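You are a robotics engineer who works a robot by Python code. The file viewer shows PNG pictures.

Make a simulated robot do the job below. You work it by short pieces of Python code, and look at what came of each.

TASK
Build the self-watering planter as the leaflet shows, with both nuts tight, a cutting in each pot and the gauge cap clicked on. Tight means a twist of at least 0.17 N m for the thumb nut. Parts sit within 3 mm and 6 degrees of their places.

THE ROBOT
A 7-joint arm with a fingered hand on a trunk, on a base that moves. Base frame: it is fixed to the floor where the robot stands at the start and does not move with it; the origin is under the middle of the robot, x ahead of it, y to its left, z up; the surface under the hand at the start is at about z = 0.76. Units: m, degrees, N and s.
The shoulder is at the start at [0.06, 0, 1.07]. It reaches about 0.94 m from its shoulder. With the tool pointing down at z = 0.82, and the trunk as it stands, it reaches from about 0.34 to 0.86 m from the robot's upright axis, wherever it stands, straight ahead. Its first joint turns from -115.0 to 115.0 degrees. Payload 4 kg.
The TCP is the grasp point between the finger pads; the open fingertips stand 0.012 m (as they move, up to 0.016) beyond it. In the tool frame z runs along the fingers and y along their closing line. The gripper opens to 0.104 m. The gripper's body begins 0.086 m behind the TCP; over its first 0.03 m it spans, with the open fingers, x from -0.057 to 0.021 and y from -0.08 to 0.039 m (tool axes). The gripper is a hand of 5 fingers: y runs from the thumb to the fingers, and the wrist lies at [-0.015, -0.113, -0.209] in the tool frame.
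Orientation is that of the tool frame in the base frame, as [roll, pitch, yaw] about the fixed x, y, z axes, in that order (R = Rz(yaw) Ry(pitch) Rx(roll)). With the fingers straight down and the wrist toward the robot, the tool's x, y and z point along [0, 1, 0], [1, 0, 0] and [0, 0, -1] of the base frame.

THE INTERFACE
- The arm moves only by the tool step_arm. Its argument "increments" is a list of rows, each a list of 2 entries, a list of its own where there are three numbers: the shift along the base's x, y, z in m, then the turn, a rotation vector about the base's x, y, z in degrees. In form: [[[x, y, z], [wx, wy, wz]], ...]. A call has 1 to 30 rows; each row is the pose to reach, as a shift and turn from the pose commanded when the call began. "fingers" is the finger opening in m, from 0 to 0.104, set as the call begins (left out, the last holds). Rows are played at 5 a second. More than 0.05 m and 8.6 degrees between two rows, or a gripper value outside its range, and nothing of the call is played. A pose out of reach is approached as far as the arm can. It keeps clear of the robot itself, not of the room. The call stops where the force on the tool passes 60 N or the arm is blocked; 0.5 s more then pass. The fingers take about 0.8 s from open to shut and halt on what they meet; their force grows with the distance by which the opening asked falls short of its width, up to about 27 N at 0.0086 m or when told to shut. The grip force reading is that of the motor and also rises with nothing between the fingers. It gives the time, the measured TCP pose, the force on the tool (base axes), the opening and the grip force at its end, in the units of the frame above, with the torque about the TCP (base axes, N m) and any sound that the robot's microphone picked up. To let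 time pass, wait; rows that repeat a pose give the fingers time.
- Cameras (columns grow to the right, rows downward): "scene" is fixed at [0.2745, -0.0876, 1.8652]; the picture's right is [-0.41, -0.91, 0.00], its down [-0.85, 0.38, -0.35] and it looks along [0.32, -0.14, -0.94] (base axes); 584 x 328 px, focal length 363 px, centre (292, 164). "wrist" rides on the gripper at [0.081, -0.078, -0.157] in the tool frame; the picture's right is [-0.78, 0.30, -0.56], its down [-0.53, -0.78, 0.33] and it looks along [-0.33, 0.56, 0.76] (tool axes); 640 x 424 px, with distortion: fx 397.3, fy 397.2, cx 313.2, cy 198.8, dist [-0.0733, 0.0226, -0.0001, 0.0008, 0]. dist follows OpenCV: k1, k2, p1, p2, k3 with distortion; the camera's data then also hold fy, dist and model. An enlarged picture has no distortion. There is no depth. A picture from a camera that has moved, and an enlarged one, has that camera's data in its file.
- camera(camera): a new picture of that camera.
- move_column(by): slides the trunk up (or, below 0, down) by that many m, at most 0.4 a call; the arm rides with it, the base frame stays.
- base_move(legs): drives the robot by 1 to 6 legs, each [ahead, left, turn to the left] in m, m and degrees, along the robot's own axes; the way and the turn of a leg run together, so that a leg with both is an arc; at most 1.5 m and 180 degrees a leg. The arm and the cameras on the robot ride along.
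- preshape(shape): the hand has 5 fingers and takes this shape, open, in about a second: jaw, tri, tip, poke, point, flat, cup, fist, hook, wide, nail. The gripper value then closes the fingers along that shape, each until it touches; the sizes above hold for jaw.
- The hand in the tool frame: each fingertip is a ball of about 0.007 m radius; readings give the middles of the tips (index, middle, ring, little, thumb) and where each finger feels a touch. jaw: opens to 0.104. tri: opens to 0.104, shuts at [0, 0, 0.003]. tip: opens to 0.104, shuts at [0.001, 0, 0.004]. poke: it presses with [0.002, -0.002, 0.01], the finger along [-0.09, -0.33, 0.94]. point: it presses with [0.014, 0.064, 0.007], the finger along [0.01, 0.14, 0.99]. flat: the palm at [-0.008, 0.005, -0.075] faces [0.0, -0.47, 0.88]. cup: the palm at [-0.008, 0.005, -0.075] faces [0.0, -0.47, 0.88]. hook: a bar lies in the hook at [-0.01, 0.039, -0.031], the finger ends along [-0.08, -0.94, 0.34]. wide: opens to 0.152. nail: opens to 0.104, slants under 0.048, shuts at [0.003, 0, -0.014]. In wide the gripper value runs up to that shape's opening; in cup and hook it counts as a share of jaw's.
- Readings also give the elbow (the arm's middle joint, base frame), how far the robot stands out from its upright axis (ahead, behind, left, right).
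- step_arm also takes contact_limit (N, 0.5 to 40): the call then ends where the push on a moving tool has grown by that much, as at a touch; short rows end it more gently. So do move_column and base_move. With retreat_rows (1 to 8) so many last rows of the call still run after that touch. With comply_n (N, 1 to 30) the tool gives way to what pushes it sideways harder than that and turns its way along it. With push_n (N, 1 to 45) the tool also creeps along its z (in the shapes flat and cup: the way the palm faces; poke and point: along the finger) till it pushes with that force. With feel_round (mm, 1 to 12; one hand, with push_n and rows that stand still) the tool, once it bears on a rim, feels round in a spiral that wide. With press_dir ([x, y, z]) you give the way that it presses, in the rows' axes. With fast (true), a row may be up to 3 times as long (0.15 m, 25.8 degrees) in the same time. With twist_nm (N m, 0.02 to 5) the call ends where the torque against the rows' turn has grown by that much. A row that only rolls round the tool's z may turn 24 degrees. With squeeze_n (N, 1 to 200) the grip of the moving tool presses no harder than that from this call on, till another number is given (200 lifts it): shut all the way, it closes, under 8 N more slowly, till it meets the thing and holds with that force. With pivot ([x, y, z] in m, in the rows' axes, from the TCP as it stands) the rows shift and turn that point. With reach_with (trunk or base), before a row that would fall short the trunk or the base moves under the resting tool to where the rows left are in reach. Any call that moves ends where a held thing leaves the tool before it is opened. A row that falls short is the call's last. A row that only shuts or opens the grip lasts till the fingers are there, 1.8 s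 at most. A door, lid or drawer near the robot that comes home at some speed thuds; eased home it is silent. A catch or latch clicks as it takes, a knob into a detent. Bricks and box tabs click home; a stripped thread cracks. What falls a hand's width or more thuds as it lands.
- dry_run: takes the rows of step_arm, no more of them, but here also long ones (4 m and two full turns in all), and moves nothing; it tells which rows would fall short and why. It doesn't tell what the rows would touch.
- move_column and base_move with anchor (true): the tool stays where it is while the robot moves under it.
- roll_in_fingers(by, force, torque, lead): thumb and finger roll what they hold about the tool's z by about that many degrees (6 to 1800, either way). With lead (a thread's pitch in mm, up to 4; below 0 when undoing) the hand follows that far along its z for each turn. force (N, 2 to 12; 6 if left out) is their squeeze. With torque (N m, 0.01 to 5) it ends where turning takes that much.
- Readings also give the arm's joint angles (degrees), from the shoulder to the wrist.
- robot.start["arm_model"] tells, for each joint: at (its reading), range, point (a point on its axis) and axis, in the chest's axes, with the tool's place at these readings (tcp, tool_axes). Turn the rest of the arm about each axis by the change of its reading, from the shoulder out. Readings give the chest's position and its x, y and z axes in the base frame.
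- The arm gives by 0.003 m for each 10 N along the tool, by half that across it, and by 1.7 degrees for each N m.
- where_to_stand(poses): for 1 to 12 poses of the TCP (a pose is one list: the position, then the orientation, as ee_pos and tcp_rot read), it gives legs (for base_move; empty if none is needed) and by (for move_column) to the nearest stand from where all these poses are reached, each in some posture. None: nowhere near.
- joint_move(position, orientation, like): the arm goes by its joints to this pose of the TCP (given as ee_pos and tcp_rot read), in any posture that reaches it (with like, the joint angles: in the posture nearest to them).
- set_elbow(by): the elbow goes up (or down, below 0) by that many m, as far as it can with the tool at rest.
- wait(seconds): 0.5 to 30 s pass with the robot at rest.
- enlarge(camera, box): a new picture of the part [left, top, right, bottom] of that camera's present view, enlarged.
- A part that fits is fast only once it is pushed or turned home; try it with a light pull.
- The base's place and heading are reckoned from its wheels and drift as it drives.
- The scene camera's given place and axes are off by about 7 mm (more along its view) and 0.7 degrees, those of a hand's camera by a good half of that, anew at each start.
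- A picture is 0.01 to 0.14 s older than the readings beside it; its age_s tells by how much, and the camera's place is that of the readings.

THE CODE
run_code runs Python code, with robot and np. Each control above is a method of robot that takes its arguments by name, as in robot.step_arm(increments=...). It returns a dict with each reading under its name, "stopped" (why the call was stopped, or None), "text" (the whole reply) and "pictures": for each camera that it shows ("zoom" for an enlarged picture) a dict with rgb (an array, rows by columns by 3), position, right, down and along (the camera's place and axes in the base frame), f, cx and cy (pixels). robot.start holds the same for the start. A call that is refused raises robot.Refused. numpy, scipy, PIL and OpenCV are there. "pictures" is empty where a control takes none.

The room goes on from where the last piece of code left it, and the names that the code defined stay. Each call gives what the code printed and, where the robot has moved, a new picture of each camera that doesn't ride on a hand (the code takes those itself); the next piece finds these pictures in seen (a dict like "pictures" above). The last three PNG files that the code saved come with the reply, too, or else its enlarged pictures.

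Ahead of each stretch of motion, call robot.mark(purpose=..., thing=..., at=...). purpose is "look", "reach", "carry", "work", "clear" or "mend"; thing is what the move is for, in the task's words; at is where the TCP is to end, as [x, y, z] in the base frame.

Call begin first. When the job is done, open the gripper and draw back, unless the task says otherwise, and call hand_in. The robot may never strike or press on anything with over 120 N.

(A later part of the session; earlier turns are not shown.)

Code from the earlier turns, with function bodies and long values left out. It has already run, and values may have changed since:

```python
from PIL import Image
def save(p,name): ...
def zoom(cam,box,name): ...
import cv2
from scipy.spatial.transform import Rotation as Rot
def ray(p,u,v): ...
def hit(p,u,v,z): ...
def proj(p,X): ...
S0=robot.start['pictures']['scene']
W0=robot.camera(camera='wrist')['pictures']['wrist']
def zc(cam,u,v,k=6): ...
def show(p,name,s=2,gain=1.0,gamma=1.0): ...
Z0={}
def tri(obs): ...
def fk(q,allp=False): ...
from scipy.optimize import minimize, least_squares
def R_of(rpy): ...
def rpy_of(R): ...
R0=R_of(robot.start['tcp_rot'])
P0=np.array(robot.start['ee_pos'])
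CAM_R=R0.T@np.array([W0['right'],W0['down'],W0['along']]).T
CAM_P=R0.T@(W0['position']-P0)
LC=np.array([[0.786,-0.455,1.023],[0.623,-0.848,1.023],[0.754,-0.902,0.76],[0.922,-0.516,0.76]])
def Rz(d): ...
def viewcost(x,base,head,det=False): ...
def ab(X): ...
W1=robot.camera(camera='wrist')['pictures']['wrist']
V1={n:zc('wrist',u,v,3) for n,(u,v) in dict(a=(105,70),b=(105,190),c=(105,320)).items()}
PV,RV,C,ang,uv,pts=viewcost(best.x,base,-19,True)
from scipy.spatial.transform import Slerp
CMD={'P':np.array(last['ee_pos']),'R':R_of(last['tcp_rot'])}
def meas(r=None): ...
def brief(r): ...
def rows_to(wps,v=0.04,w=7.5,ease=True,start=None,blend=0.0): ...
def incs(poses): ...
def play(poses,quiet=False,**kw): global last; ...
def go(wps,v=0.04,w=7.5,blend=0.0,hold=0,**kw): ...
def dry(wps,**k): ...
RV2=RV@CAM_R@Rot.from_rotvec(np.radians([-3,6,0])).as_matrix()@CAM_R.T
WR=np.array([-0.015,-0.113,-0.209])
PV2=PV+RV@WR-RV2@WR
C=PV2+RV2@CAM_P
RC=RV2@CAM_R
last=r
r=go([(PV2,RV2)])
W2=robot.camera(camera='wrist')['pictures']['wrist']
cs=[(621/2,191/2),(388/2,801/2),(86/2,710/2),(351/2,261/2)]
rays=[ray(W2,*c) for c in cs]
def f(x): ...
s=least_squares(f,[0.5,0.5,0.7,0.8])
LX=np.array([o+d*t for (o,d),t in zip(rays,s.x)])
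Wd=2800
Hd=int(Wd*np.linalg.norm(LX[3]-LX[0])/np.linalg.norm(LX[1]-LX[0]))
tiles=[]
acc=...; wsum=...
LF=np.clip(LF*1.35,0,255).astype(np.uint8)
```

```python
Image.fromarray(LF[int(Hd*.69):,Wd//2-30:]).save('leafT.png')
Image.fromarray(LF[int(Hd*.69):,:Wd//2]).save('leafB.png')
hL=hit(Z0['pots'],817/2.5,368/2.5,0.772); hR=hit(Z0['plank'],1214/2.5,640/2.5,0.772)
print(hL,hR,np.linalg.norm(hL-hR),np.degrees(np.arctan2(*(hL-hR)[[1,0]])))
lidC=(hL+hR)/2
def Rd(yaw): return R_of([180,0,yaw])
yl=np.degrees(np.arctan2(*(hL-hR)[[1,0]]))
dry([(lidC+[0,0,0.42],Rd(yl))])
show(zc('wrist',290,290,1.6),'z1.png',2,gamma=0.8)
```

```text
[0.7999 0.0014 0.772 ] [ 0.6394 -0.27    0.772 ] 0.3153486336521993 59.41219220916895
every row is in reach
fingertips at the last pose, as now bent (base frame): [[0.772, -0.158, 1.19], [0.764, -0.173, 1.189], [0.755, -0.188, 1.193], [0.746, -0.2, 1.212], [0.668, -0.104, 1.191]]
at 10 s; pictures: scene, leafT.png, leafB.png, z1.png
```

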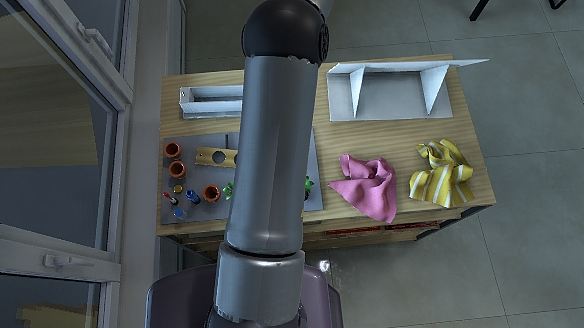

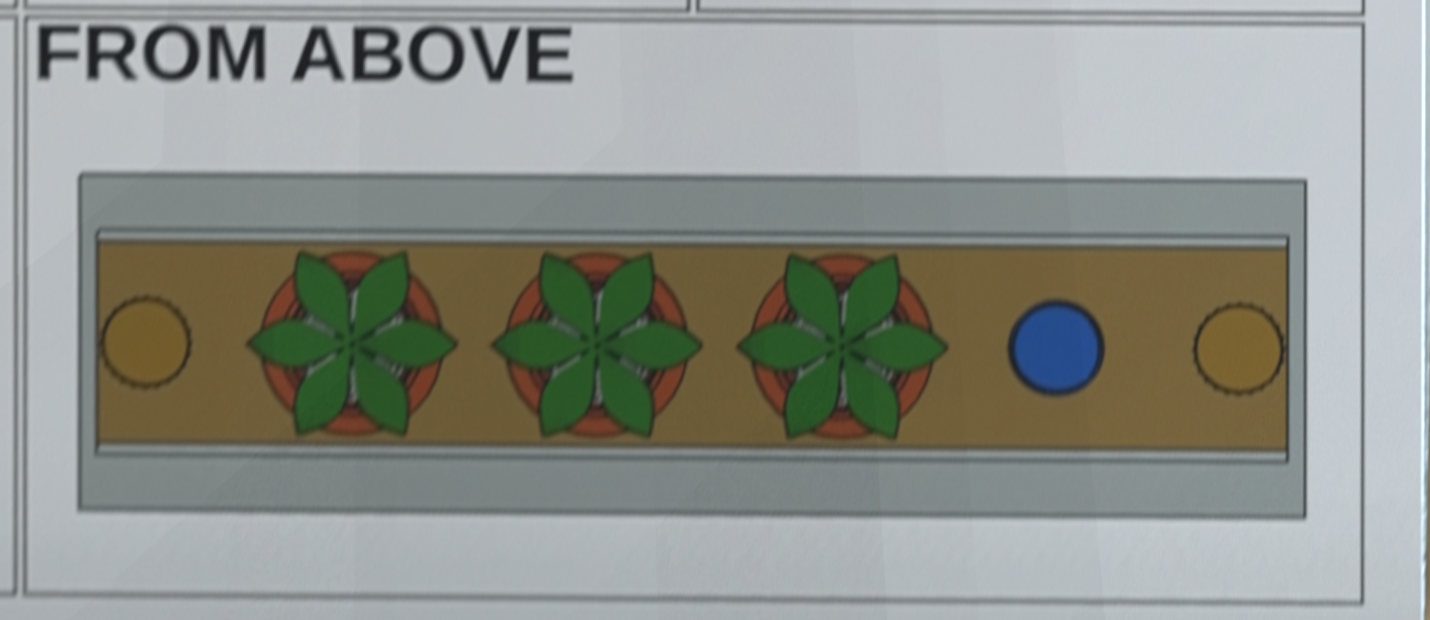

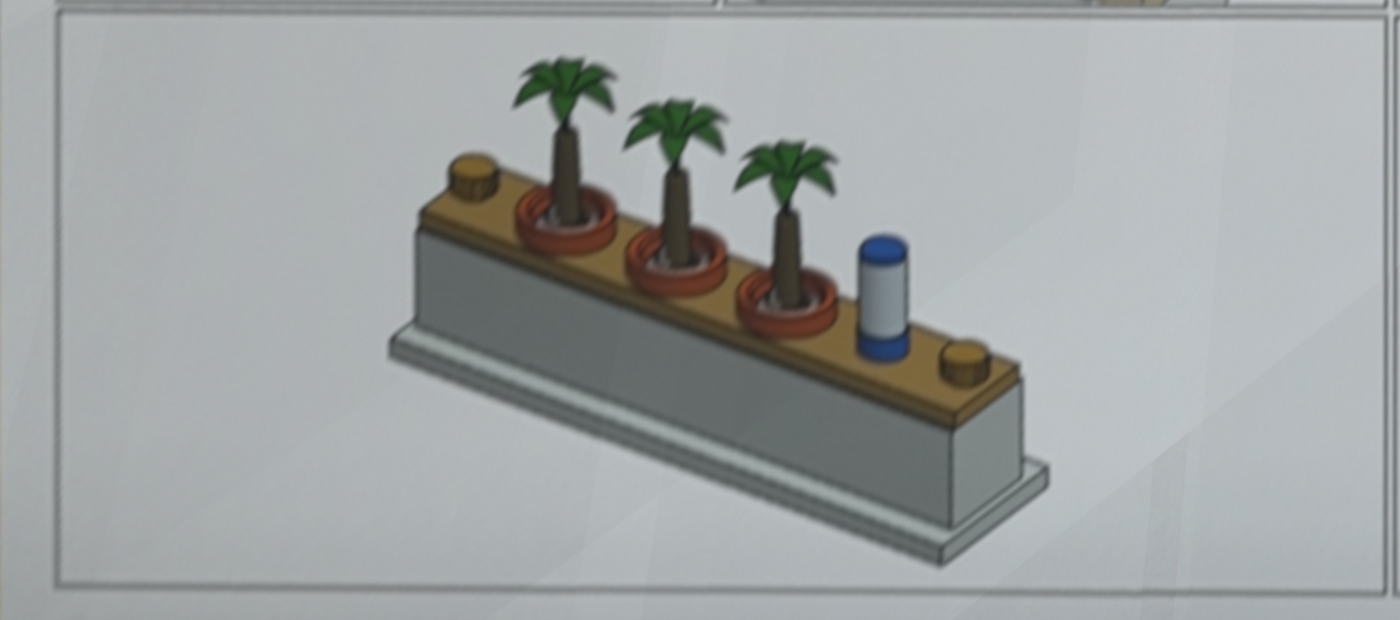

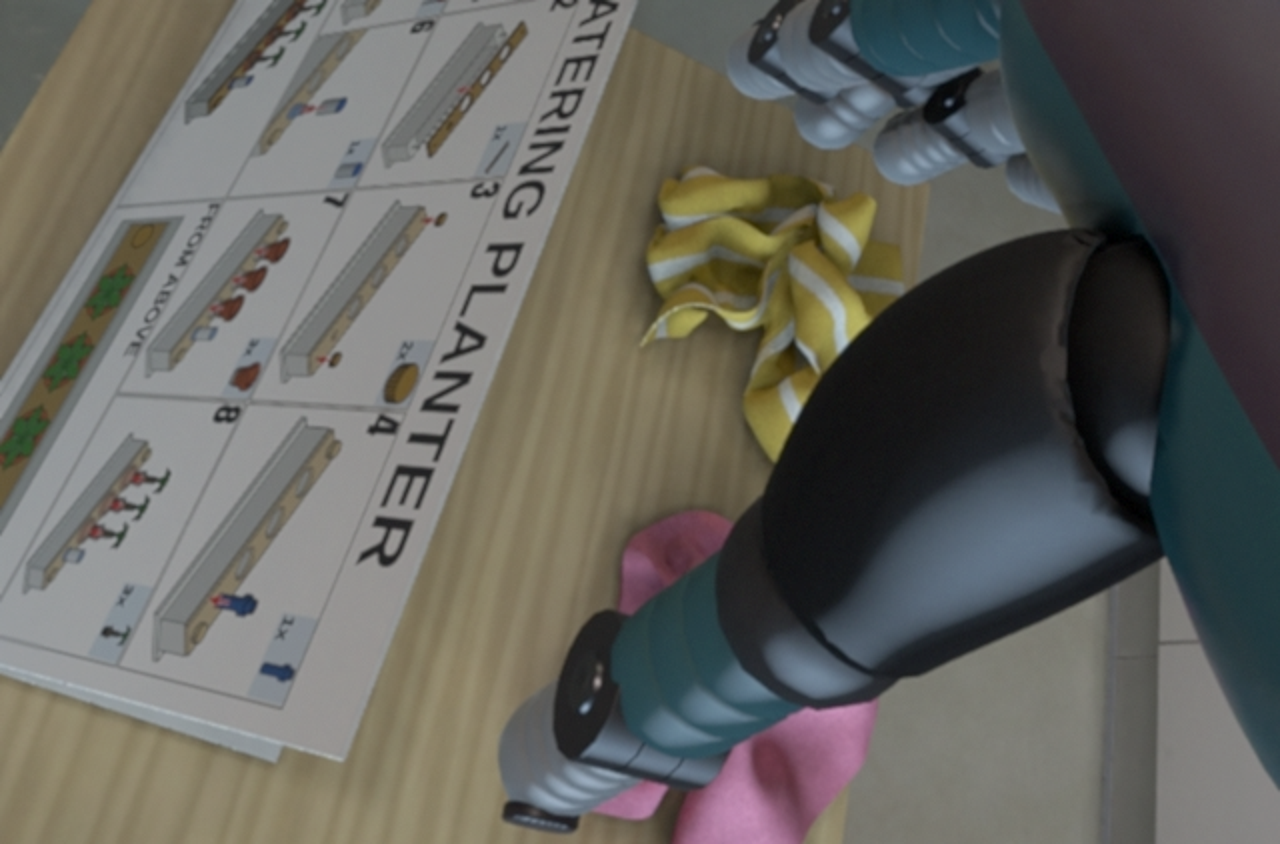

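```python
VIEWS={}
def grab(name,k=3,tiles=None,full=True):
    """full wrist picture plus enlarged tiles of its free part"""
    d={'full':robot.camera(camera='wrist')['pictures']['wrist'],'pose':meas(),'tiles':[]}
    if tiles is None: tiles=[(u,v) for v in (70,165,260,355) for u in (105,260)]+[(420,70)]
    for u,v in tiles: d['tiles'].append(zc('wrist',u,v,k))
    VIEWS[name]=d; return d
VIEWS['start']={'full':W0,'pose':(P0,R0),'tiles':[Z0['w_cut'],Z0['w_nut'],Z0['w_pl']]}
VIEWS['v1']={'full':W1,'pose':(np.array([0.5041,-0.3754,1.0125]),R_of([-179.9,0,71.0])),'tiles':list(V1.values())}
VIEWS['leaf']={'full':W2,'pose':meas(),'tiles':tiles}
robot.mark(purpose='reach',thing='lid',at=(lidC+[0,0,0.005]).tolist())
r=go([(lidC+[0,0,0.41],Rd(yl))],fingers=0.078)
print(r['fingertips'],r['elbow'])
d=grab('high'); show(d['full'],'w.png',2)
```

```text
time_s=14.2 | stopped=None | ee_pos=[0.7186, -0.1331, 1.1826] | tcp_rot=[-179.9, -0.2, 59.6] | contact_force=[0.7, -0.5, -0.9] | wrist_torque=[-0.02, -0.02, 0.03] | grip_width=0.0771 | grip_force=0.1 | joint angles=[-35.2, 33.2, -31.0, 117.4, -60.5, -2.2, 86.1] {"joints allow a turn about the tool's z of": [190.0, -360.0]}
[[0.0067, 0.0445, 0.0047], [-0.0114, 0.0464, 0.0043], [-0.0271, 0.0471, 0.0001], [-0.0432, 0.0487, -0.0156], [-0.0002, -0.0474, 0.003]] [0.4382, 0.0275, 1.675]
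at 14 s; pictures: scene, w.png
```

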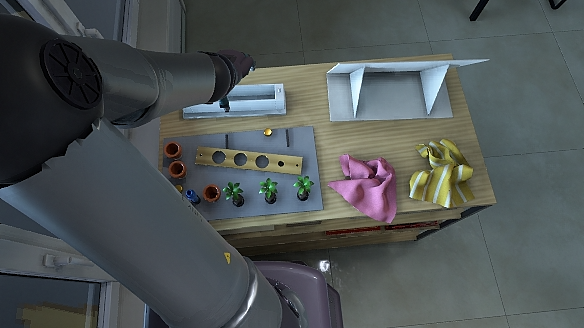

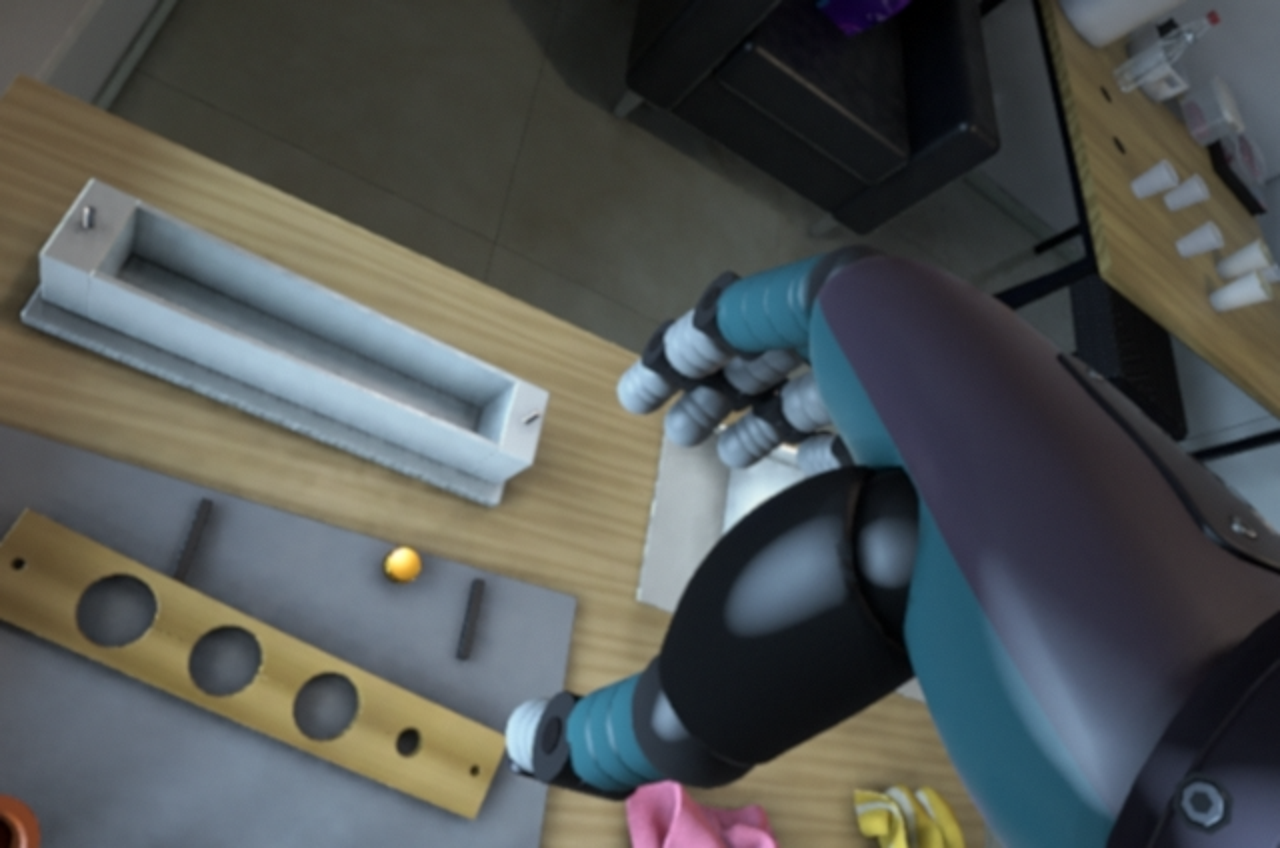

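```python
for (U,V) in [(90,225),(525,420),(60,560),(460,770),(435,595),(120,610),(225,660),(325,705),(190,540),(560,600),(480,490),(40,310)]:
    VIEWS['high']['tiles'].append(zc('wrist',U/2,V/2,6))
Z0['lidC']=zc('scene',245,158); Z0['matFR']=zc('scene',290,140); Z0['matNR']=zc('scene',295,195); Z0['leafTL']=zc('scene',350,85)
VIEWS['scene']={'full':S0,'tiles':[Z0[k] for k in ('gauge','pots','plank','cut','trL','trR','lidC','matFR','matNR','leafTL')]}
r=robot.move_column(by=-0.23); last=r; brief(r); CMD['P'],CMD['R']=meas()
d=grab('mid'); show(d['full'],'w.png',2)
```

```text
time_s=17.7 | stopped=None | ee_pos=[0.7175, -0.1327, 0.952] | tcp_rot=[-179.9, -0.2, 59.6] | contact_force=[0.3, -0.2, 0.8] | wrist_torque=[-0.02, 0.03, -0.03] | grip_width=0.0771 | grip_force=0.0 | joint angles=[-36.0, 33.5, -32.0, 117.3, -65.9, -2.7, 91.9]
at 18 s; pictures: scene, w.png
```

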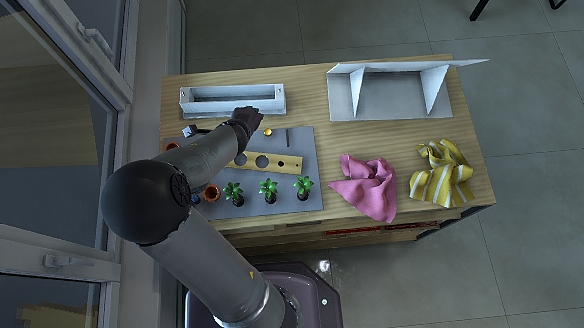

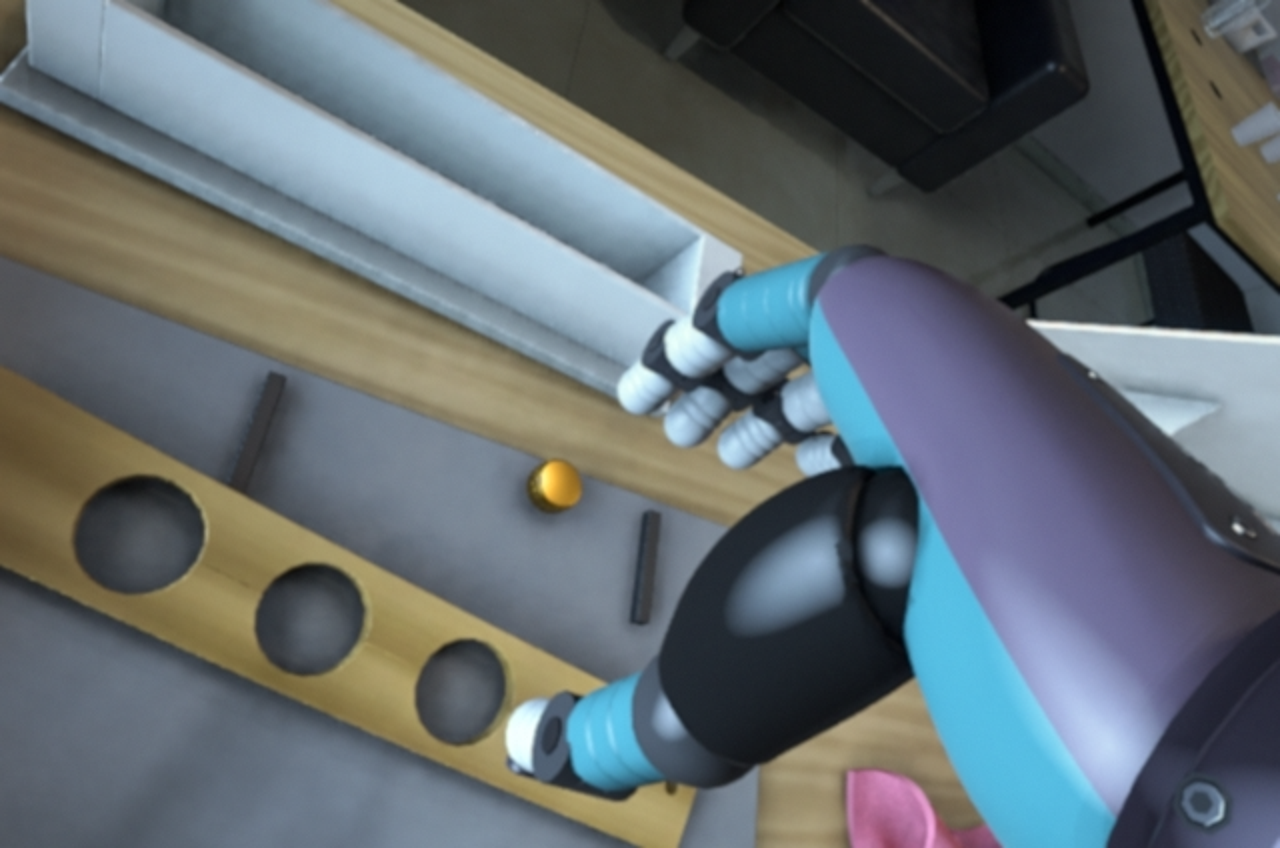

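```python
from PIL import ImageDraw
for (U,V) in [(140,535),(310,620),(460,690),(555,485),(645,565),(260,430),(60,70),(700,260)]:
    VIEWS['mid']['tiles'].append(zc('wrist',U/2,V/2,6))
t=VIEWS['mid']['tiles'][0]; print({k:v for k,v in t.items() if k!='rgb'}); print({k:v for k,v in VIEWS['mid']['full'].items() if k!='rgb'})
CAL={'wrist':np.zeros(6),'scene':np.zeros(6),'start':np.zeros(3)}
DV={}
def camof(vn,cal=None):
    cal=cal or CAL; p=VIEWS[vn]['full']
    Rc=np.array([p['right'],p['down'],p['along']]).T; U,_,Vt=np.linalg.svd(Rc); Rc=U@Vt; C=np.array(p['position'],float)
    d=cal['scene'] if vn.startswith('scene') else cal['wrist']
    C=C+Rc@d[:3]; Rc=Rc@Rot.from_rotvec(d[3:]).as_matrix()
    if vn=='start':
        s=cal['start']; M=Rot.from_rotvec([0,0,s[2]]).as_matrix(); C=M@C+[s[0],s[1],0]; Rc=M@Rc
    return C,Rc
def pn(vn,X,cal=None):
    C,Rc=camof(vn,cal); k=(np.asarray(X,float)-C)@Rc; return k[...,:2]/k[...,2:3]
def rayn(vn,xy):
    C,Rc=camof(vn); d=Rc@np.array([xy[0],xy[1],1.0]); return C,d/np.linalg.norm(d)
def hitn(vn,xy,z):
    o,d=rayn(vn,xy); return o+d*(z-o[2])/d[2]
def crop(vn,xy,F,W=260,H=None):
    """virtual pinhole crop centred on normalised xy, focal F, sharpest tile on top"""
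    H=H or W
    gx,gy=np.meshgrid(xy[0]+(np.arange(W)+0.5-W/2)/F,xy[1]+(np.arange(H)+0.5-H/2)/F)
    p=VIEWS[vn]['full']; x,y=gx,gy
    if 'dist' in p:
        k1,k2,p1,p2,_=p['dist']; r2=x*x+y*y; s=1+k1*r2+k2*r2*r2
        x,y=gx*s+2*p1*gx*gy+p2*(r2+2*gx*gx),gy*s+p1*(r2+2*gy*gy)+2*p2*gx*gy
    out=cv2.remap(np.asarray(p['rgb']),(p['cx']+p['f']*x-0.5).astype(np.float32),(p['cy']+p['f']*y-0.5).astype(np.float32),cv2.INTER_CUBIC)
    def key(t):
        h,w=t['rgb'].shape[:2]
        return (round(t['f']/400),-max(abs(t['cx']+t['f']*xy[0]-w/2)/w,abs(t['cy']+t['f']*xy[1]-h/2)/h))
    for t in sorted(VIEWS[vn]['tiles'],key=key):
        h,w=t['rgb'].shape[:2]; u=t['cx']+t['f']*gx-0.5; v=t['cy']+t['f']*gy-0.5
        m=(u>1)&(u<w-2)&(v>1)&(v<h-2)
        if m.any(): out[m]=cv2.remap(np.asarray(t['rgb']),u.astype(np.float32),v.astype(np.float32),cv2.INTER_CUBIC)[m]
    return out
PT={}; OBS={}; MONT={}
def mont(items,name,mm=0.16,W=260,cols=6,gamma=0.8):
    rows=(len(items)+cols-1)//cols; im=Image.new('RGB',(cols*W,rows*W)); dr=ImageDraw.Draw(im); MONT[name]=[]
    for i,(vn,n) in enumerate(items):
        X=PT[n]; xy=pn(vn,X); C,Rc=camof(vn); F=((X-C)@Rc[:,2])/(mm/1000)
        a=crop(vn,xy,F,W); a=(255*(a/255.)**gamma).astype(np.uint8); ox,oy=(i%cols)*W,(i//cols)*W
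        im.paste(Image.fromarray(a),(ox,oy)); c=W//2
        for s in (-1,1):
            dr.line([ox+c+s*3,oy+c,ox+c+s*9,oy+c],fill=(255,0,0)); dr.line([ox+c,oy+c+s*3,ox+c,oy+c+s*9],fill=(255,0,0))
        dr.rectangle([ox,oy,ox+W,oy+W],outline=(0,0,0)); dr.text((ox+3,oy+2),f'{i} {vn} {n}',fill=(255,255,0))
        MONT[name].append((vn,n,xy,F,ox+W/2,oy+W/2))
    im.save(name)
def pick(name,d):
    for i,(U,V) in d.items():
        vn,n,xy,F,cx,cy=MONT[name][i]; OBS[(vn,n)]=xy+np.array([U-cx,V-cy])/F
def nz(p,u,v):
    o,d=ray(p,u,v); return np.array([d@p['right'],d@p['down']])/(d@p['along'])
# rough start values
H=VIEWS['high']['full']
rough={'sL':((Z0['trL'],398/2.5,294/2.5),(88,210)),'sR':((Z0['trR'],949/2.5,239/2.5),(537,415)),
'tFL':((Z0['trL'],370/2.5,220/2.5),(92,178)),'tNL':((Z0['trL'],352/2.5,467/2.5),(39,254)),
'tFR':((Z0['trR'],1004/2.5,165/2.5),(549,394)),'tNR':((Z0['trR'],1016/2.5,407/2.5),(533,463)),
'bNL':((Z0['trL'],401/2.5,666/2.5),(21,317)),'bNR':((Z0['trR'],1045/2.5,605/2.5),(498,503)),
'hL':((Z0['pots'],817/2.5,368/2.5),(18,563)),'hR':((Z0['plank'],1214/2.5,640/2.5),(475,770)),'hG':((Z0['plank'],971/2.5,615/2.5),(409,742)),
'lFL':((Z0['pots'],776/2.5,234/2.5),(26,508)),'lNR':((Z0['plank'],1267/2.5,780/2.5),(474,819)),'lFR':((Z0['plank'],1293/2.5,517/2.5),(510,738)),
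'nut2':((Z0['plank'],773/2.5,135/2.5),(403,564)),'barN':((Z0['plank'],1078/2.5,344/2.5),(464,659)),'barF':((Z0['plank'],1055/2.5,102/2.5),(480,580)),
'barLF':((Z0['plank'],152/2.5,177/2.5),(208,498)),'mFR':((Z0['plank'],1446/2.5,48/2.5),(577,596))}
for n,(a,b) in rough.items():
    X,e=tri([a,(H,b[0]/2,b[1]/2)]); PT[n]=X; print(n,X,e); OBS[('scene',n)]=nz(*a)
mont([('high',n) for n in rough if n!='lFR'],'m1.png')
mont([('mid',n) for n in ('nut2','barN','barF','barLF','bNL')]+[('v1',n) for n in ('nut2','barN','barF','mFR','bNR','hG','hR','lFR','lNR')]+[('start',n) for n in ('nut2','barN','hG','lFR','sR','tFR','tNR','bNR')],'m2.png',mm=0.2)
```

```text
{'position': array([ 0.6908, -0.0237,  1.1084]), 'right': array([-0.1356, -0.8219,  0.5533]), 'down': array([-0.941 , -0.0679, -0.3315]), 'along': array([ 0.31  , -0.5656, -0.7642]), 'f': 1106.6, 'cx': 920.1, 'cy': 583.6, 'age_s': 0.107}
{'position': array([ 0.6908, -0.0237,  1.1084]), 'right': array([-0.1356, -0.8219,  0.5533]), 'down': array([-0.941 , -0.0679, -0.3315]), 'along': array([ 0.31  , -0.5656, -0.7642]), 'f': 397.3, 'cx': 313.2, 'cy': 198.8, 'fy': 397.2, 'dist': array([-0.0733,  0.0226, -0.0001,  0.0008,  0.    ]), 'model': 'radial', 'age_s': 0.107}
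sL [ 0.9502 -0.0201  0.9074] [8.14, 8.14]
sR [ 0.8806 -0.3142  0.8365] [6.09, 6.09]
tFL [ 0.9895 -0.019   0.8783] [7.94, 7.94]
tNL [ 0.9168 -0.0003  0.9097] [6.64, 6.64]
tFR [ 0.9065 -0.3386  0.8153] [5.28, 5.28]
tNR [ 0.8458 -0.3144  0.8213] [5.01, 5.01]
bNL [0.908  0.0094 0.8495] [5.86, 5.86]
bNR [ 0.8285 -0.312   0.7615] [5.43, 5.43]
hL [0.7797 0.0027 0.8135] [4.67, 4.67]
hR [ 0.6328 -0.2641  0.784 ] [4.45, 4.45]
hG [ 0.6584 -0.2187  0.7857] [4.92, 4.92]
lFL [0.8083 0.0005 0.8208] [5.15, 5.15]
lNR [ 0.6011 -0.262   0.7799] [4.3, 4.3]
lFR [ 0.6498 -0.2906  0.7881] [4.31, 4.31]
nut2 [ 0.779  -0.2237  0.783 ] [6.24, 6.24]
barN [ 0.7087 -0.266   0.7777] [5.4, 5.4]
barF [ 0.7658 -0.2862  0.7725] [5.66, 5.66]
barLF [ 0.8239 -0.0951  0.7892] [5.9, 5.9]
mFR [ 0.7484 -0.3759  0.7602] [4.12, 4.12]
at 18 s; pictures: m1.png, m2.png
```

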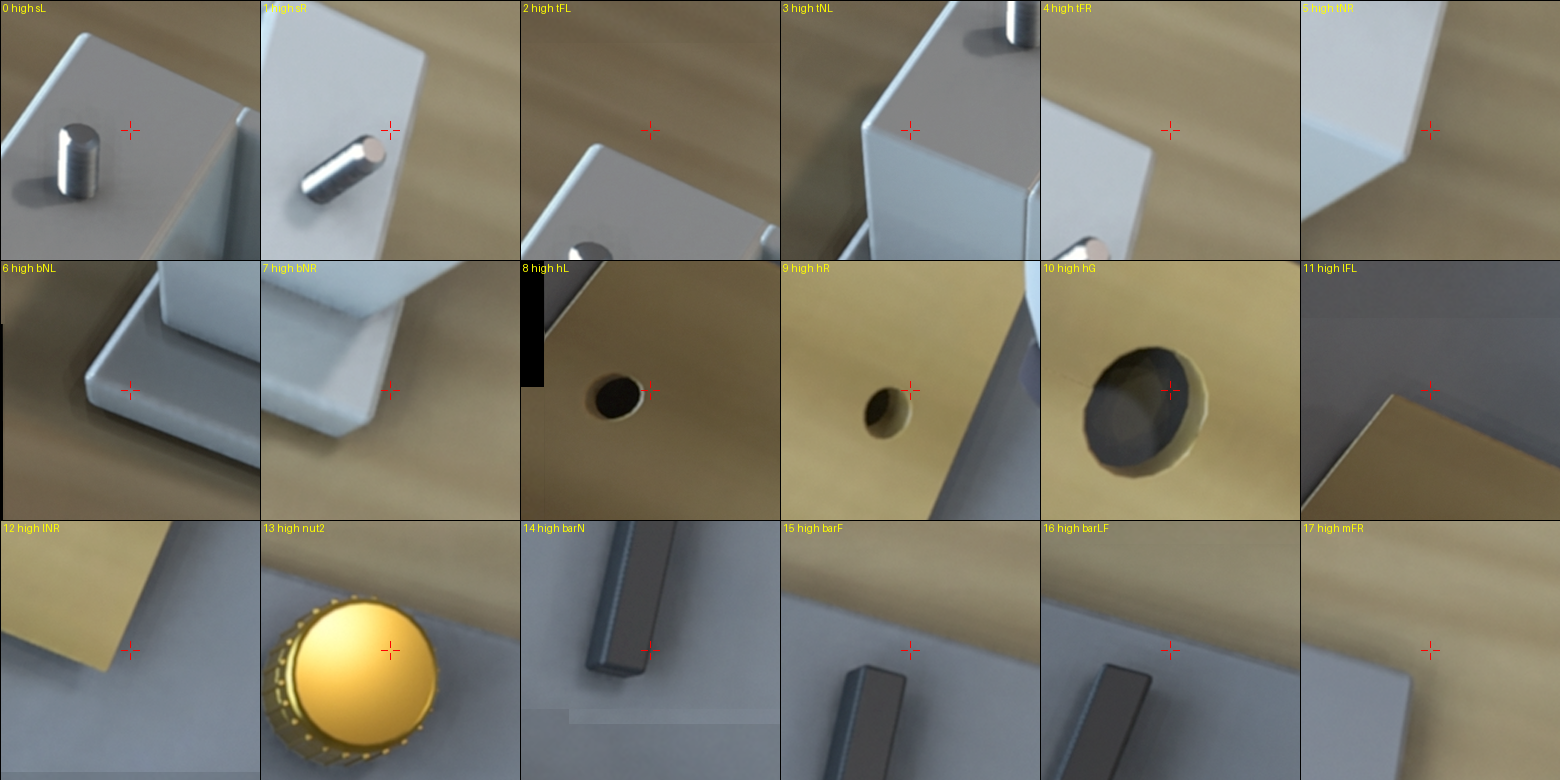

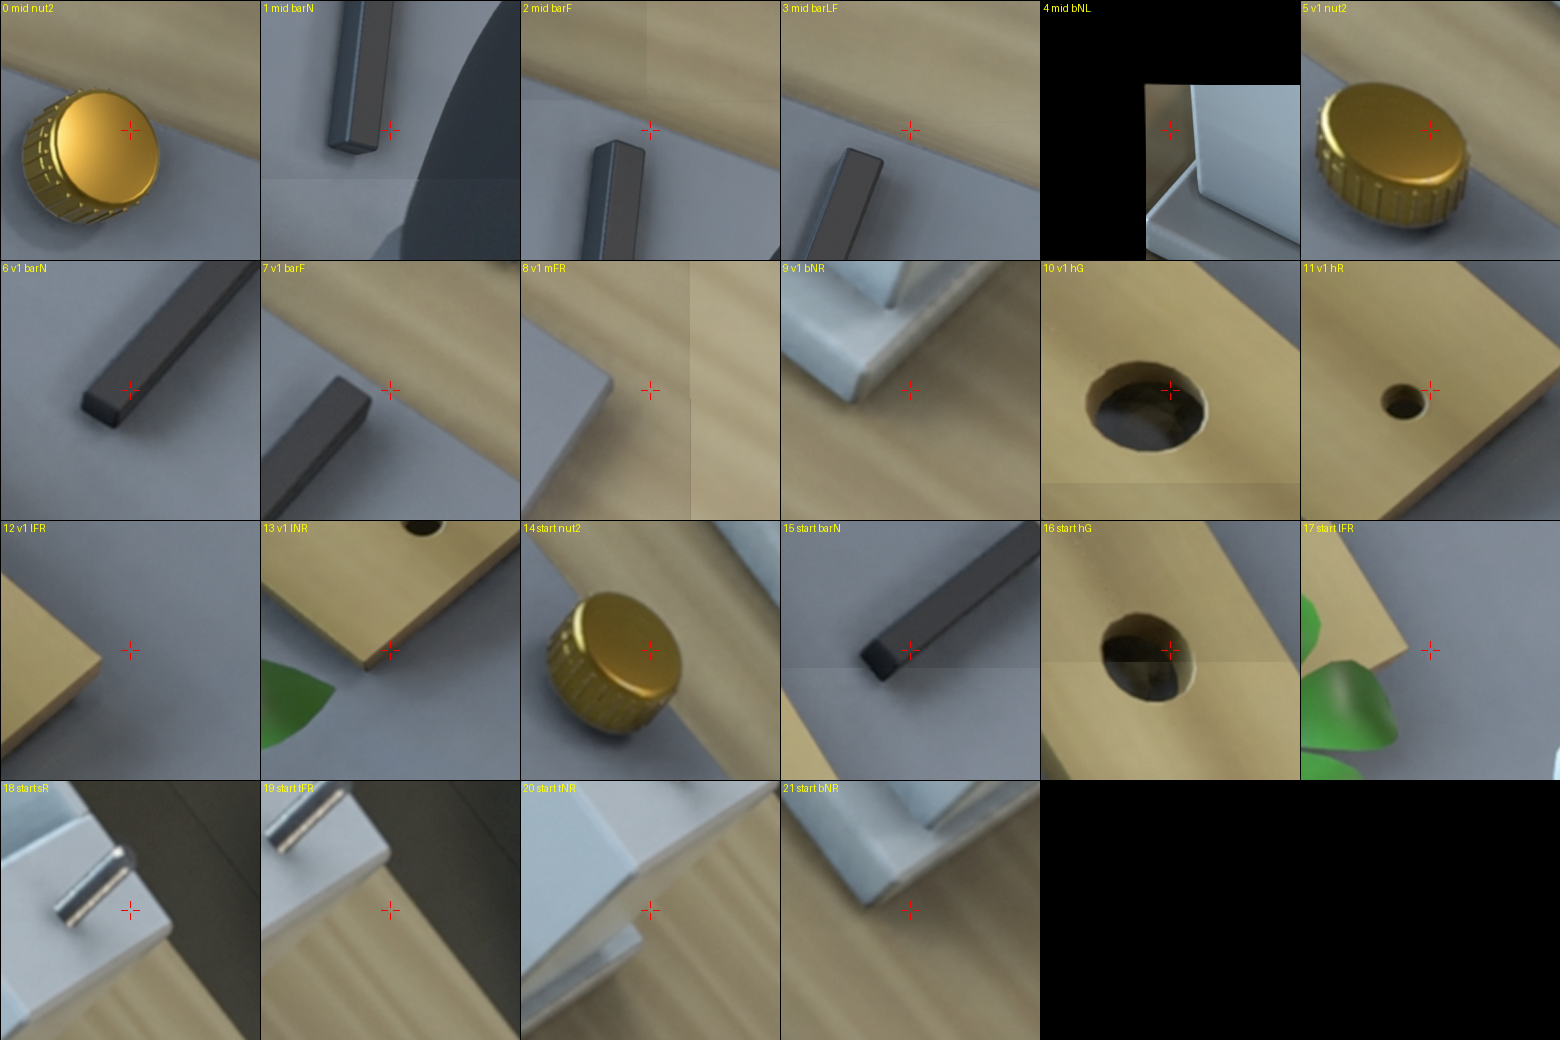

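```python
pick('m1.png',{0:(79,135),1:(374,150),2:(597,143),3:(863,125),4:(1153,150),5:(1406,160),6:(86,378),7:(371,421),8:(614,397),9:(888,412.5),10:(1146,412),11:(1393,394),12:(106,672),13:(365,674),14:(624,671),15:(885,671),16:(1129,671),17:(1411,676)})
pick('m2.png',{0:(108,147),1:(362,147),2:(630,145),3:(866,155),4:(1145,220),5:(1393,133),6:(104,402),7:(356,388),8:(613,381),9:(861,374),10:(1147,406.5),11:(1404,402),12:(102,660),13:(364,663),14:(631,643),15:(888,647),16:(1149,657),17:(1409,648),18:(129,853),19:(390,851),20:(638,872),21:(897,877)})
SIG={}
def bundle(verbose=True):
    names=sorted({n for _,n in OBS if sum(1 for (v,m) in OBS if m==n)>=2})
    vns=sorted({v for v,_ in OBS if not v.startswith('scene')})
    def unpack(x):
        return {'wrist':x[:6],'scene':x[6:12],'start':x[12:15]},x[15:15+6*len(vns)].reshape(-1,6),dict(zip(names,x[15+6*len(vns):].reshape(-1,3)))
    def res(x,det=False):
        cal,dv,P=unpack(x); out=[]; cams={}; dd={}
        for vn in {v for v,_ in OBS}:
            C,Rc=camof(vn,cal)
            if vn in vns:
                e=dv[vns.index(vn)]; C=C+e[:3]; Rc=Rot.from_rotvec(e[3:]).as_matrix()@Rc
            cams[vn]=(C,Rc)
        for (vn,n),xy in OBS.items():
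            if n not in P: continue
            C,Rc=cams[vn]; k=(P[n]-C)@Rc; e=(k[:2]/k[2]-xy)*k[2]
            dd[(vn,n)]=(e*1000).round(2)
            out+=list(e/SIG.get(n,0.0004))
        out+=list(cal['wrist']/np.r_[[0.003]*3,[0.006]*3])+list(cal['scene']/np.r_[0.006,0.006,0.012,[0.01]*3])+list(cal['start']/[0.005,0.005,0.01])
        out+=list((dv/np.r_[[0.0005]*3,[0.001]*3]).ravel())
        for grp,sg in LEVEL:
            g=[n for n in grp if n in P]
            if len(g)>1:
                z=np.array([P[n][2] for n in g]); out+=list((z-z.mean())/sg)
        for n,X,sg in FIX: out+=list((P[n]-X)/sg)
        return dd if det else np.array(out)
    x0=np.r_[CAL['wrist'],CAL['scene'],CAL['start'],np.zeros(6*len(vns)),np.array([PT[n] for n in names]).ravel()]
    s=least_squares(res,x0,x_scale=0.001,loss='soft_l1',f_scale=2)
    cal,dv,P=unpack(s.x); CAL.update(cal); PT.update(P); DV.update(dict(zip(vns,dv)))
    cov=np.linalg.inv(s.jac.T@s.jac); sd=np.sqrt(np.diag(cov))
    for k in ('wrist','scene'): print(k,(CAL[k][:3]*1000).round(2),np.degrees(CAL[k][3:]).round(3))
    print('sd wrist',(sd[:3]*1000).round(2),np.degrees(sd[3:6]).round(3),'start',CAL['start'],'cost',s.cost,len(s.fun)-len(s.x))
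    if verbose:
        for v,e in zip(vns,dv): print(v,(e[:3]*1000).round(2),np.degrees(e[3:]).round(3))
        for n,q in zip(names,sd[15+6*len(vns):].reshape(-1,3)): print(n,PT[n],(q*1000).round(1))
    print('big',{k:v.tolist() for k,v in res(s.x,True).items() if np.abs(v).max()>0.7})
LEVEL=[(['tFL','tNL','tFR','tNR'],0.0004),(['sL','sR'],0.0004),(['bNL','bNR'],0.0004),(['barN','barF','barLF'],0.0004)]; FIX=[]
bundle()
PT['LTR']=LX[1].copy(); PT['LTL']=LX[0].copy()
PT['h1']=PT['hL']+(PT['hR']-PT['hL'])*(58.5/312);PT['h2']=PT['hL']+(PT['hR']-PT['hL'])*(128.5/312);PT['h3']=PT['hL']+(PT['hR']-PT['hL'])*(198.5/312)
mont([(v,'LTR') for v in ('scene','leaf','start','mid','v1')]+[('leaf','LTL'),('scene','LTL')],'m1.png',mm=0.3)
mont([(v,n) for v in ('scene','high','mid') for n in ('h1','h2','h3')]+[('start','h2')],'m2.png',mm=0.16,W=340,cols=4)
```

```text
wrist [-0.36 -0.23 -0.59] [ 0.126 -0.172  0.151]
scene [-1.95  2.91  1.14] [-0.277 -0.268 -0.737]
sd wrist [2.69 2.66 2.81] [0.146 0.156 0.161] start [-0.0017 -0.0005  0.0018] cost 14.260961254485576 72
high [-0.    0.02 -0.28] [ 0.03   0.013 -0.028]
mid [0.17 0.03 0.15] [-0.013 -0.008  0.038]
start [-0.02 -0.   -0.02] [0.001 0.007 0.002]
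v1 [-0.14 -0.06  0.15] [-0.012 -0.019 -0.011]
bNL [0.9473 0.0242 0.7695] [3.1 2.9 3.4]
bNR [ 0.8231 -0.3007  0.7695] [2.7 2.7 3.4]
barF [ 0.7641 -0.2781  0.7736] [2.7 2.7 3.3]
barLF [ 0.8259 -0.0883  0.7738] [2.9 2.7 3.3]
barN [ 0.708  -0.2598  0.7739] [2.7 2.7 3.3]
hG [ 0.6572 -0.2133  0.7806] [2.8 2.7 3.3]
hL [0.786  0.012  0.7812] [3.  2.9 3.8]
hR [ 0.6316 -0.2584  0.7805] [2.8 2.7 3.3]
lFL [0.8178 0.01   0.784 ] [3.1 2.9 4. ]
lFR [ 0.6491 -0.2845  0.7844] [2.8 2.7 3.5]
lNR [ 0.5999 -0.2564  0.7755] [2.8 2.8 3.3]
mFR [ 0.7457 -0.3655  0.7647] [2.7 2.7 3.5]
nut2 [ 0.7769 -0.2164  0.783 ] [2.7 2.7 3.3]
sL [ 0.9845 -0.0098  0.849 ] [3.  2.8 3.4]
sR [ 0.8735 -0.301   0.849 ] [2.6 2.6 3.4]
tFL [ 1.0188 -0.0085  0.8291] [3.  2.8 3.4]
tFR [ 0.8982 -0.3239  0.8291] [2.6 2.6 3.4]
tNL [0.9609 0.0137 0.8291] [3.  2.8 3.4]
tNR [ 0.84   -0.3023  0.8292] [2.6 2.6 3.4]
big {('v1', 'bNR'): [0.72, -0.55]}
at 18 s; pictures: m1.png, m2.png
```

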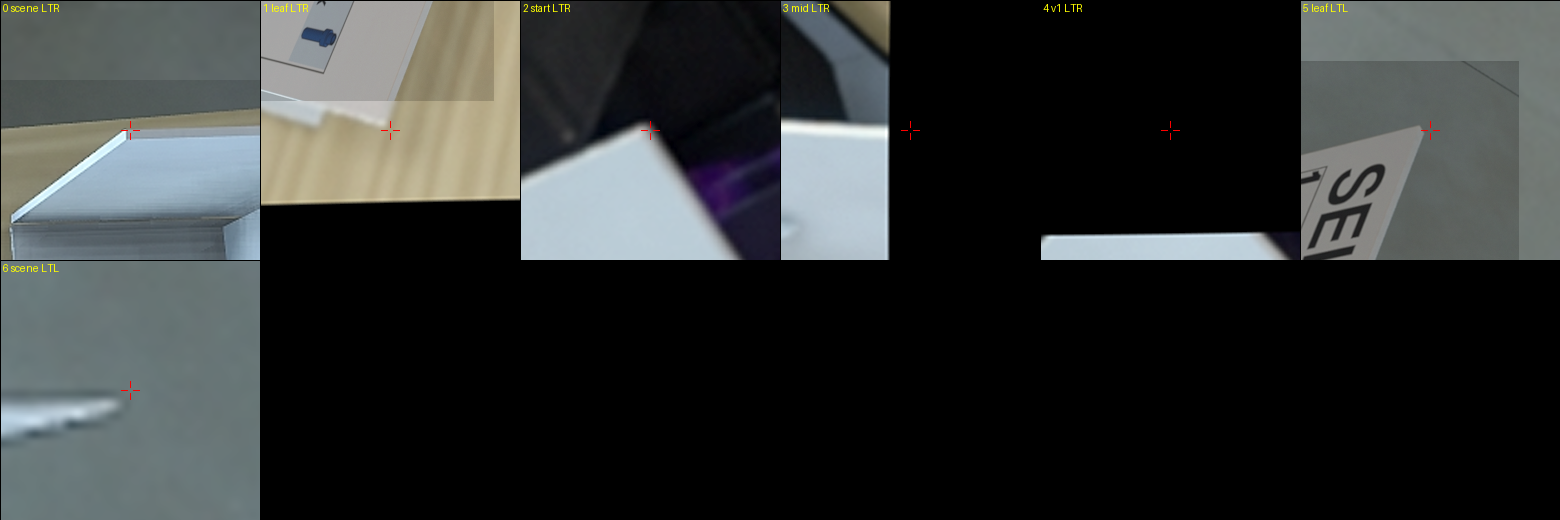

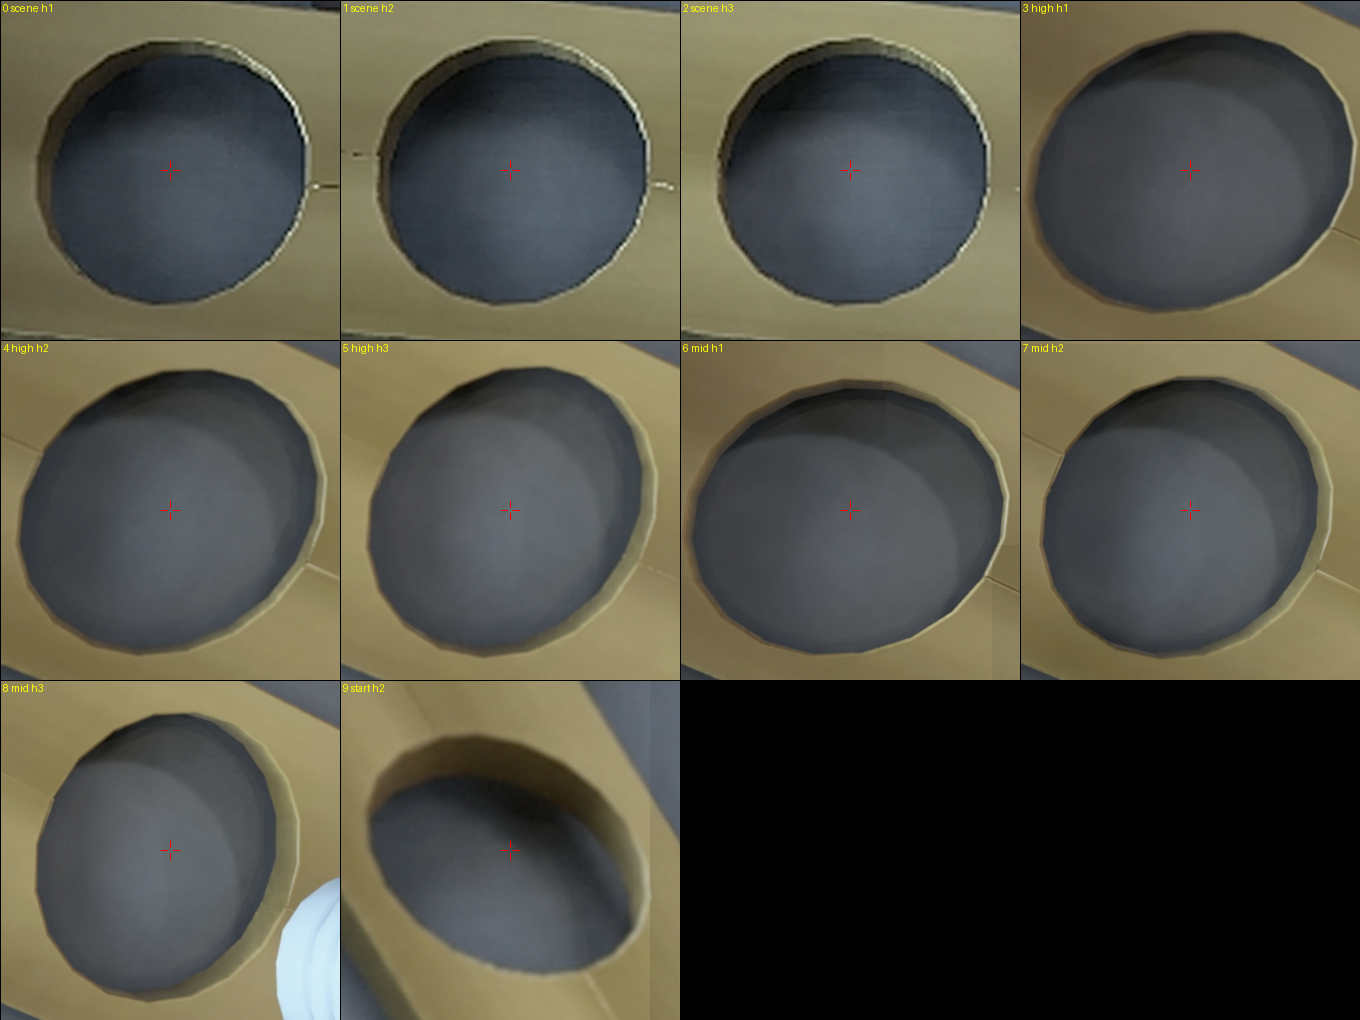

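```python
def pick2(name,lst):
    for i,n,U,V in lst:
        vn,n0,xy,F,cx,cy=MONT[name][i]; OBS[(vn,n)]=xy+np.array([U-cx,V-cy])/F
        if n not in PT: PT[n]=PT[n0].copy()
pick('m1.png',{0:(127,129),1:(386,125),2:(646,121),5:(1421,126),6:(121,401)}); SIG['LTR']=0.001; SIG['LTL']=0.0015
pick2('m2.png',[(0,'h1r',310,186),(3,'h1r',1332,227),(6,'h1r',985,576),(1,'h2l',376,155),(4,'h2l',43,451),(7,'h2l',1063,455),(1,'h2r',650,185),(4,'h2r',307,564),(7,'h2r',1318,569),(9,'h2r',587,973),(5,'h3r',638,563),(8,'h3r',288,908),(2,'h3r',990,187)])
bundle()
LP=np.array([PT[n] for n in ('hL','hR','hG','lFL','lFR','lNR','h1r','h2l','h2r','h3r')])
c=LP.mean(0); nrm=np.linalg.svd(LP-c)[2][2]; nrm*=np.sign(nrm[2]); print('normal',nrm,np.degrees(np.arccos(nrm[2])),((LP-c)@nrm*1000).round(2))
print('holes',np.linalg.norm(PT['hL']-PT['hR']),'studs',np.linalg.norm(PT['sL']-PT['sR']),'w',np.linalg.norm(PT['lFR']-PT['lNR']))
def overlay(vn,X,name,F=1500,W=1200,H=900,circles=(),lines=(),gamma=0.8):
    xy=pn(vn,X); a=crop(vn,xy,F,W,H); im=Image.fromarray((255*(a/255.)**gamma).astype(np.uint8)); dr=ImageDraw.Draw(im)
    for L,col in lines:
        q=(pn(vn,np.array(L))-xy)*F+[W/2,H/2]
        for p in q: dr.point((p[0]-.5,p[1]-.5),fill=col)
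    if name: im.save(name); MONT[name]=[(vn,None,xy,F,W/2,H/2)]
    return im
def circ(c,r,n=(0,0,1),N=90):
    n=np.array(n,float); n/=np.linalg.norm(n); e=np.cross(n,[1,0.1,0]); e/=np.linalg.norm(e); g=np.cross(n,e); t=np.linspace(0,2*np.pi,N)
    return np.array(c)+r*(np.outer(np.cos(t),e)+np.outer(np.sin(t),g))
def seg(a,b,N=100): return np.linspace(a,b,N)
P,R=meas(); C,_=camof('mid')
tips=[P+R@np.array(t) for t in last['fingertips']]
overlay('mid',P,'z1.png',F=1400,W=1000,H=1000,lines=[(circ(t,0.007,t-C),(255,0,0)) for t in tips]);
```

```text
wrist [ 0.61  1.39 -0.56] [ 0.137 -0.132  0.11 ]
scene [-1.57  2.99  0.14] [-0.308 -0.186 -0.797]
sd wrist [2.14 1.63 2.49] [0.134 0.145 0.141] start [-0.0027 -0.0001  0.0018] cost 17.13614486724428 90
high [ 0.    0.06 -0.24] [ 0.027  0.015 -0.015]
leaf [ 0.    0.05 -0.04] [ 0.008 -0.002 -0.003]
mid [ 0.24 -0.07  0.09] [-0.019 -0.011  0.027]
start [-0.03 -0.    0.02] [0.009 0.002 0.002]
v1 [-0.2  -0.06  0.17] [-0.013 -0.016 -0.01 ]
LTL [ 0.6269 -0.8399  1.0209] [1.8 2.6 4.6]
LTR [ 0.7786 -0.4462  1.024 ] [1.5 1.2 3.4]
bNL [0.9454 0.0229 0.7696] [1.9 2.1 3.4]
bNR [ 0.8215 -0.3021  0.7696] [1.3 1.6 3.3]
barF [ 0.7626 -0.2796  0.7736] [1.2 1.6 3.2]
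barLF [ 0.8242 -0.0896  0.7738] [1.5 1.8 3.3]
barN [ 0.7064 -0.2613  0.7739] [1.2 1.6 3.2]
h1r [ 0.7445 -0.0597  0.7795] [1.5 1.8 3.5]
h2l [ 0.7313 -0.082   0.7815] [1.5 1.8 3.5]
h2r [ 0.7098 -0.1207  0.7803] [1.4 1.7 3.2]
h3r [ 0.6748 -0.181   0.7806] [1.3 1.7 3.3]
hG [ 0.6556 -0.2148  0.7806] [1.3 1.6 3.2]
hL [0.7842 0.0106 0.7812] [1.7 1.9 3.8]
hR [ 0.63   -0.2599  0.7807] [1.2 1.6 3.3]
lFL [0.816  0.0087 0.7839] [1.8 1.9 3.9]
lFR [ 0.6476 -0.286   0.7843] [1.4 1.6 3.4]
lNR [ 0.5983 -0.2579  0.7757] [1.2 1.6 3.3]
mFR [ 0.7442 -0.367   0.7649] [1.2 1.6 3.4]
nut2 [ 0.7753 -0.2178  0.783 ] [1.3 1.7 3.2]
sL [ 0.9826 -0.011   0.8491] [1.9 2.  3.4]
sR [ 0.872  -0.3023  0.8491] [1.3 1.6 3.3]
tFL [ 1.0169 -0.0097  0.8292] [2.  2.  3.4]
tFR [ 0.8967 -0.3253  0.8292] [1.3 1.7 3.4]
tNL [0.959  0.0125 0.8292] [1.9 2.  3.4]
tNR [ 0.8385 -0.3037  0.8293] [1.3 1.6 3.3]
big {('v1', 'bNR'): [0.74, -0.57], ('scene', 'LTR'): [-0.82, -0.08], ('start', 'LTR'): [0.44, 0.71]}
normal [-0.1206  0.0682  0.9904] 7.963447118908243 [ 0.66  0.32  0.23 -0.59 -0.02 -0.61 -1.01  1.04 -0.2   0.18]
holes 0.3113725655460343 studs 0.3116146321764346 w 0.057380568638991304
at 18 s; pictures: z1.png
```

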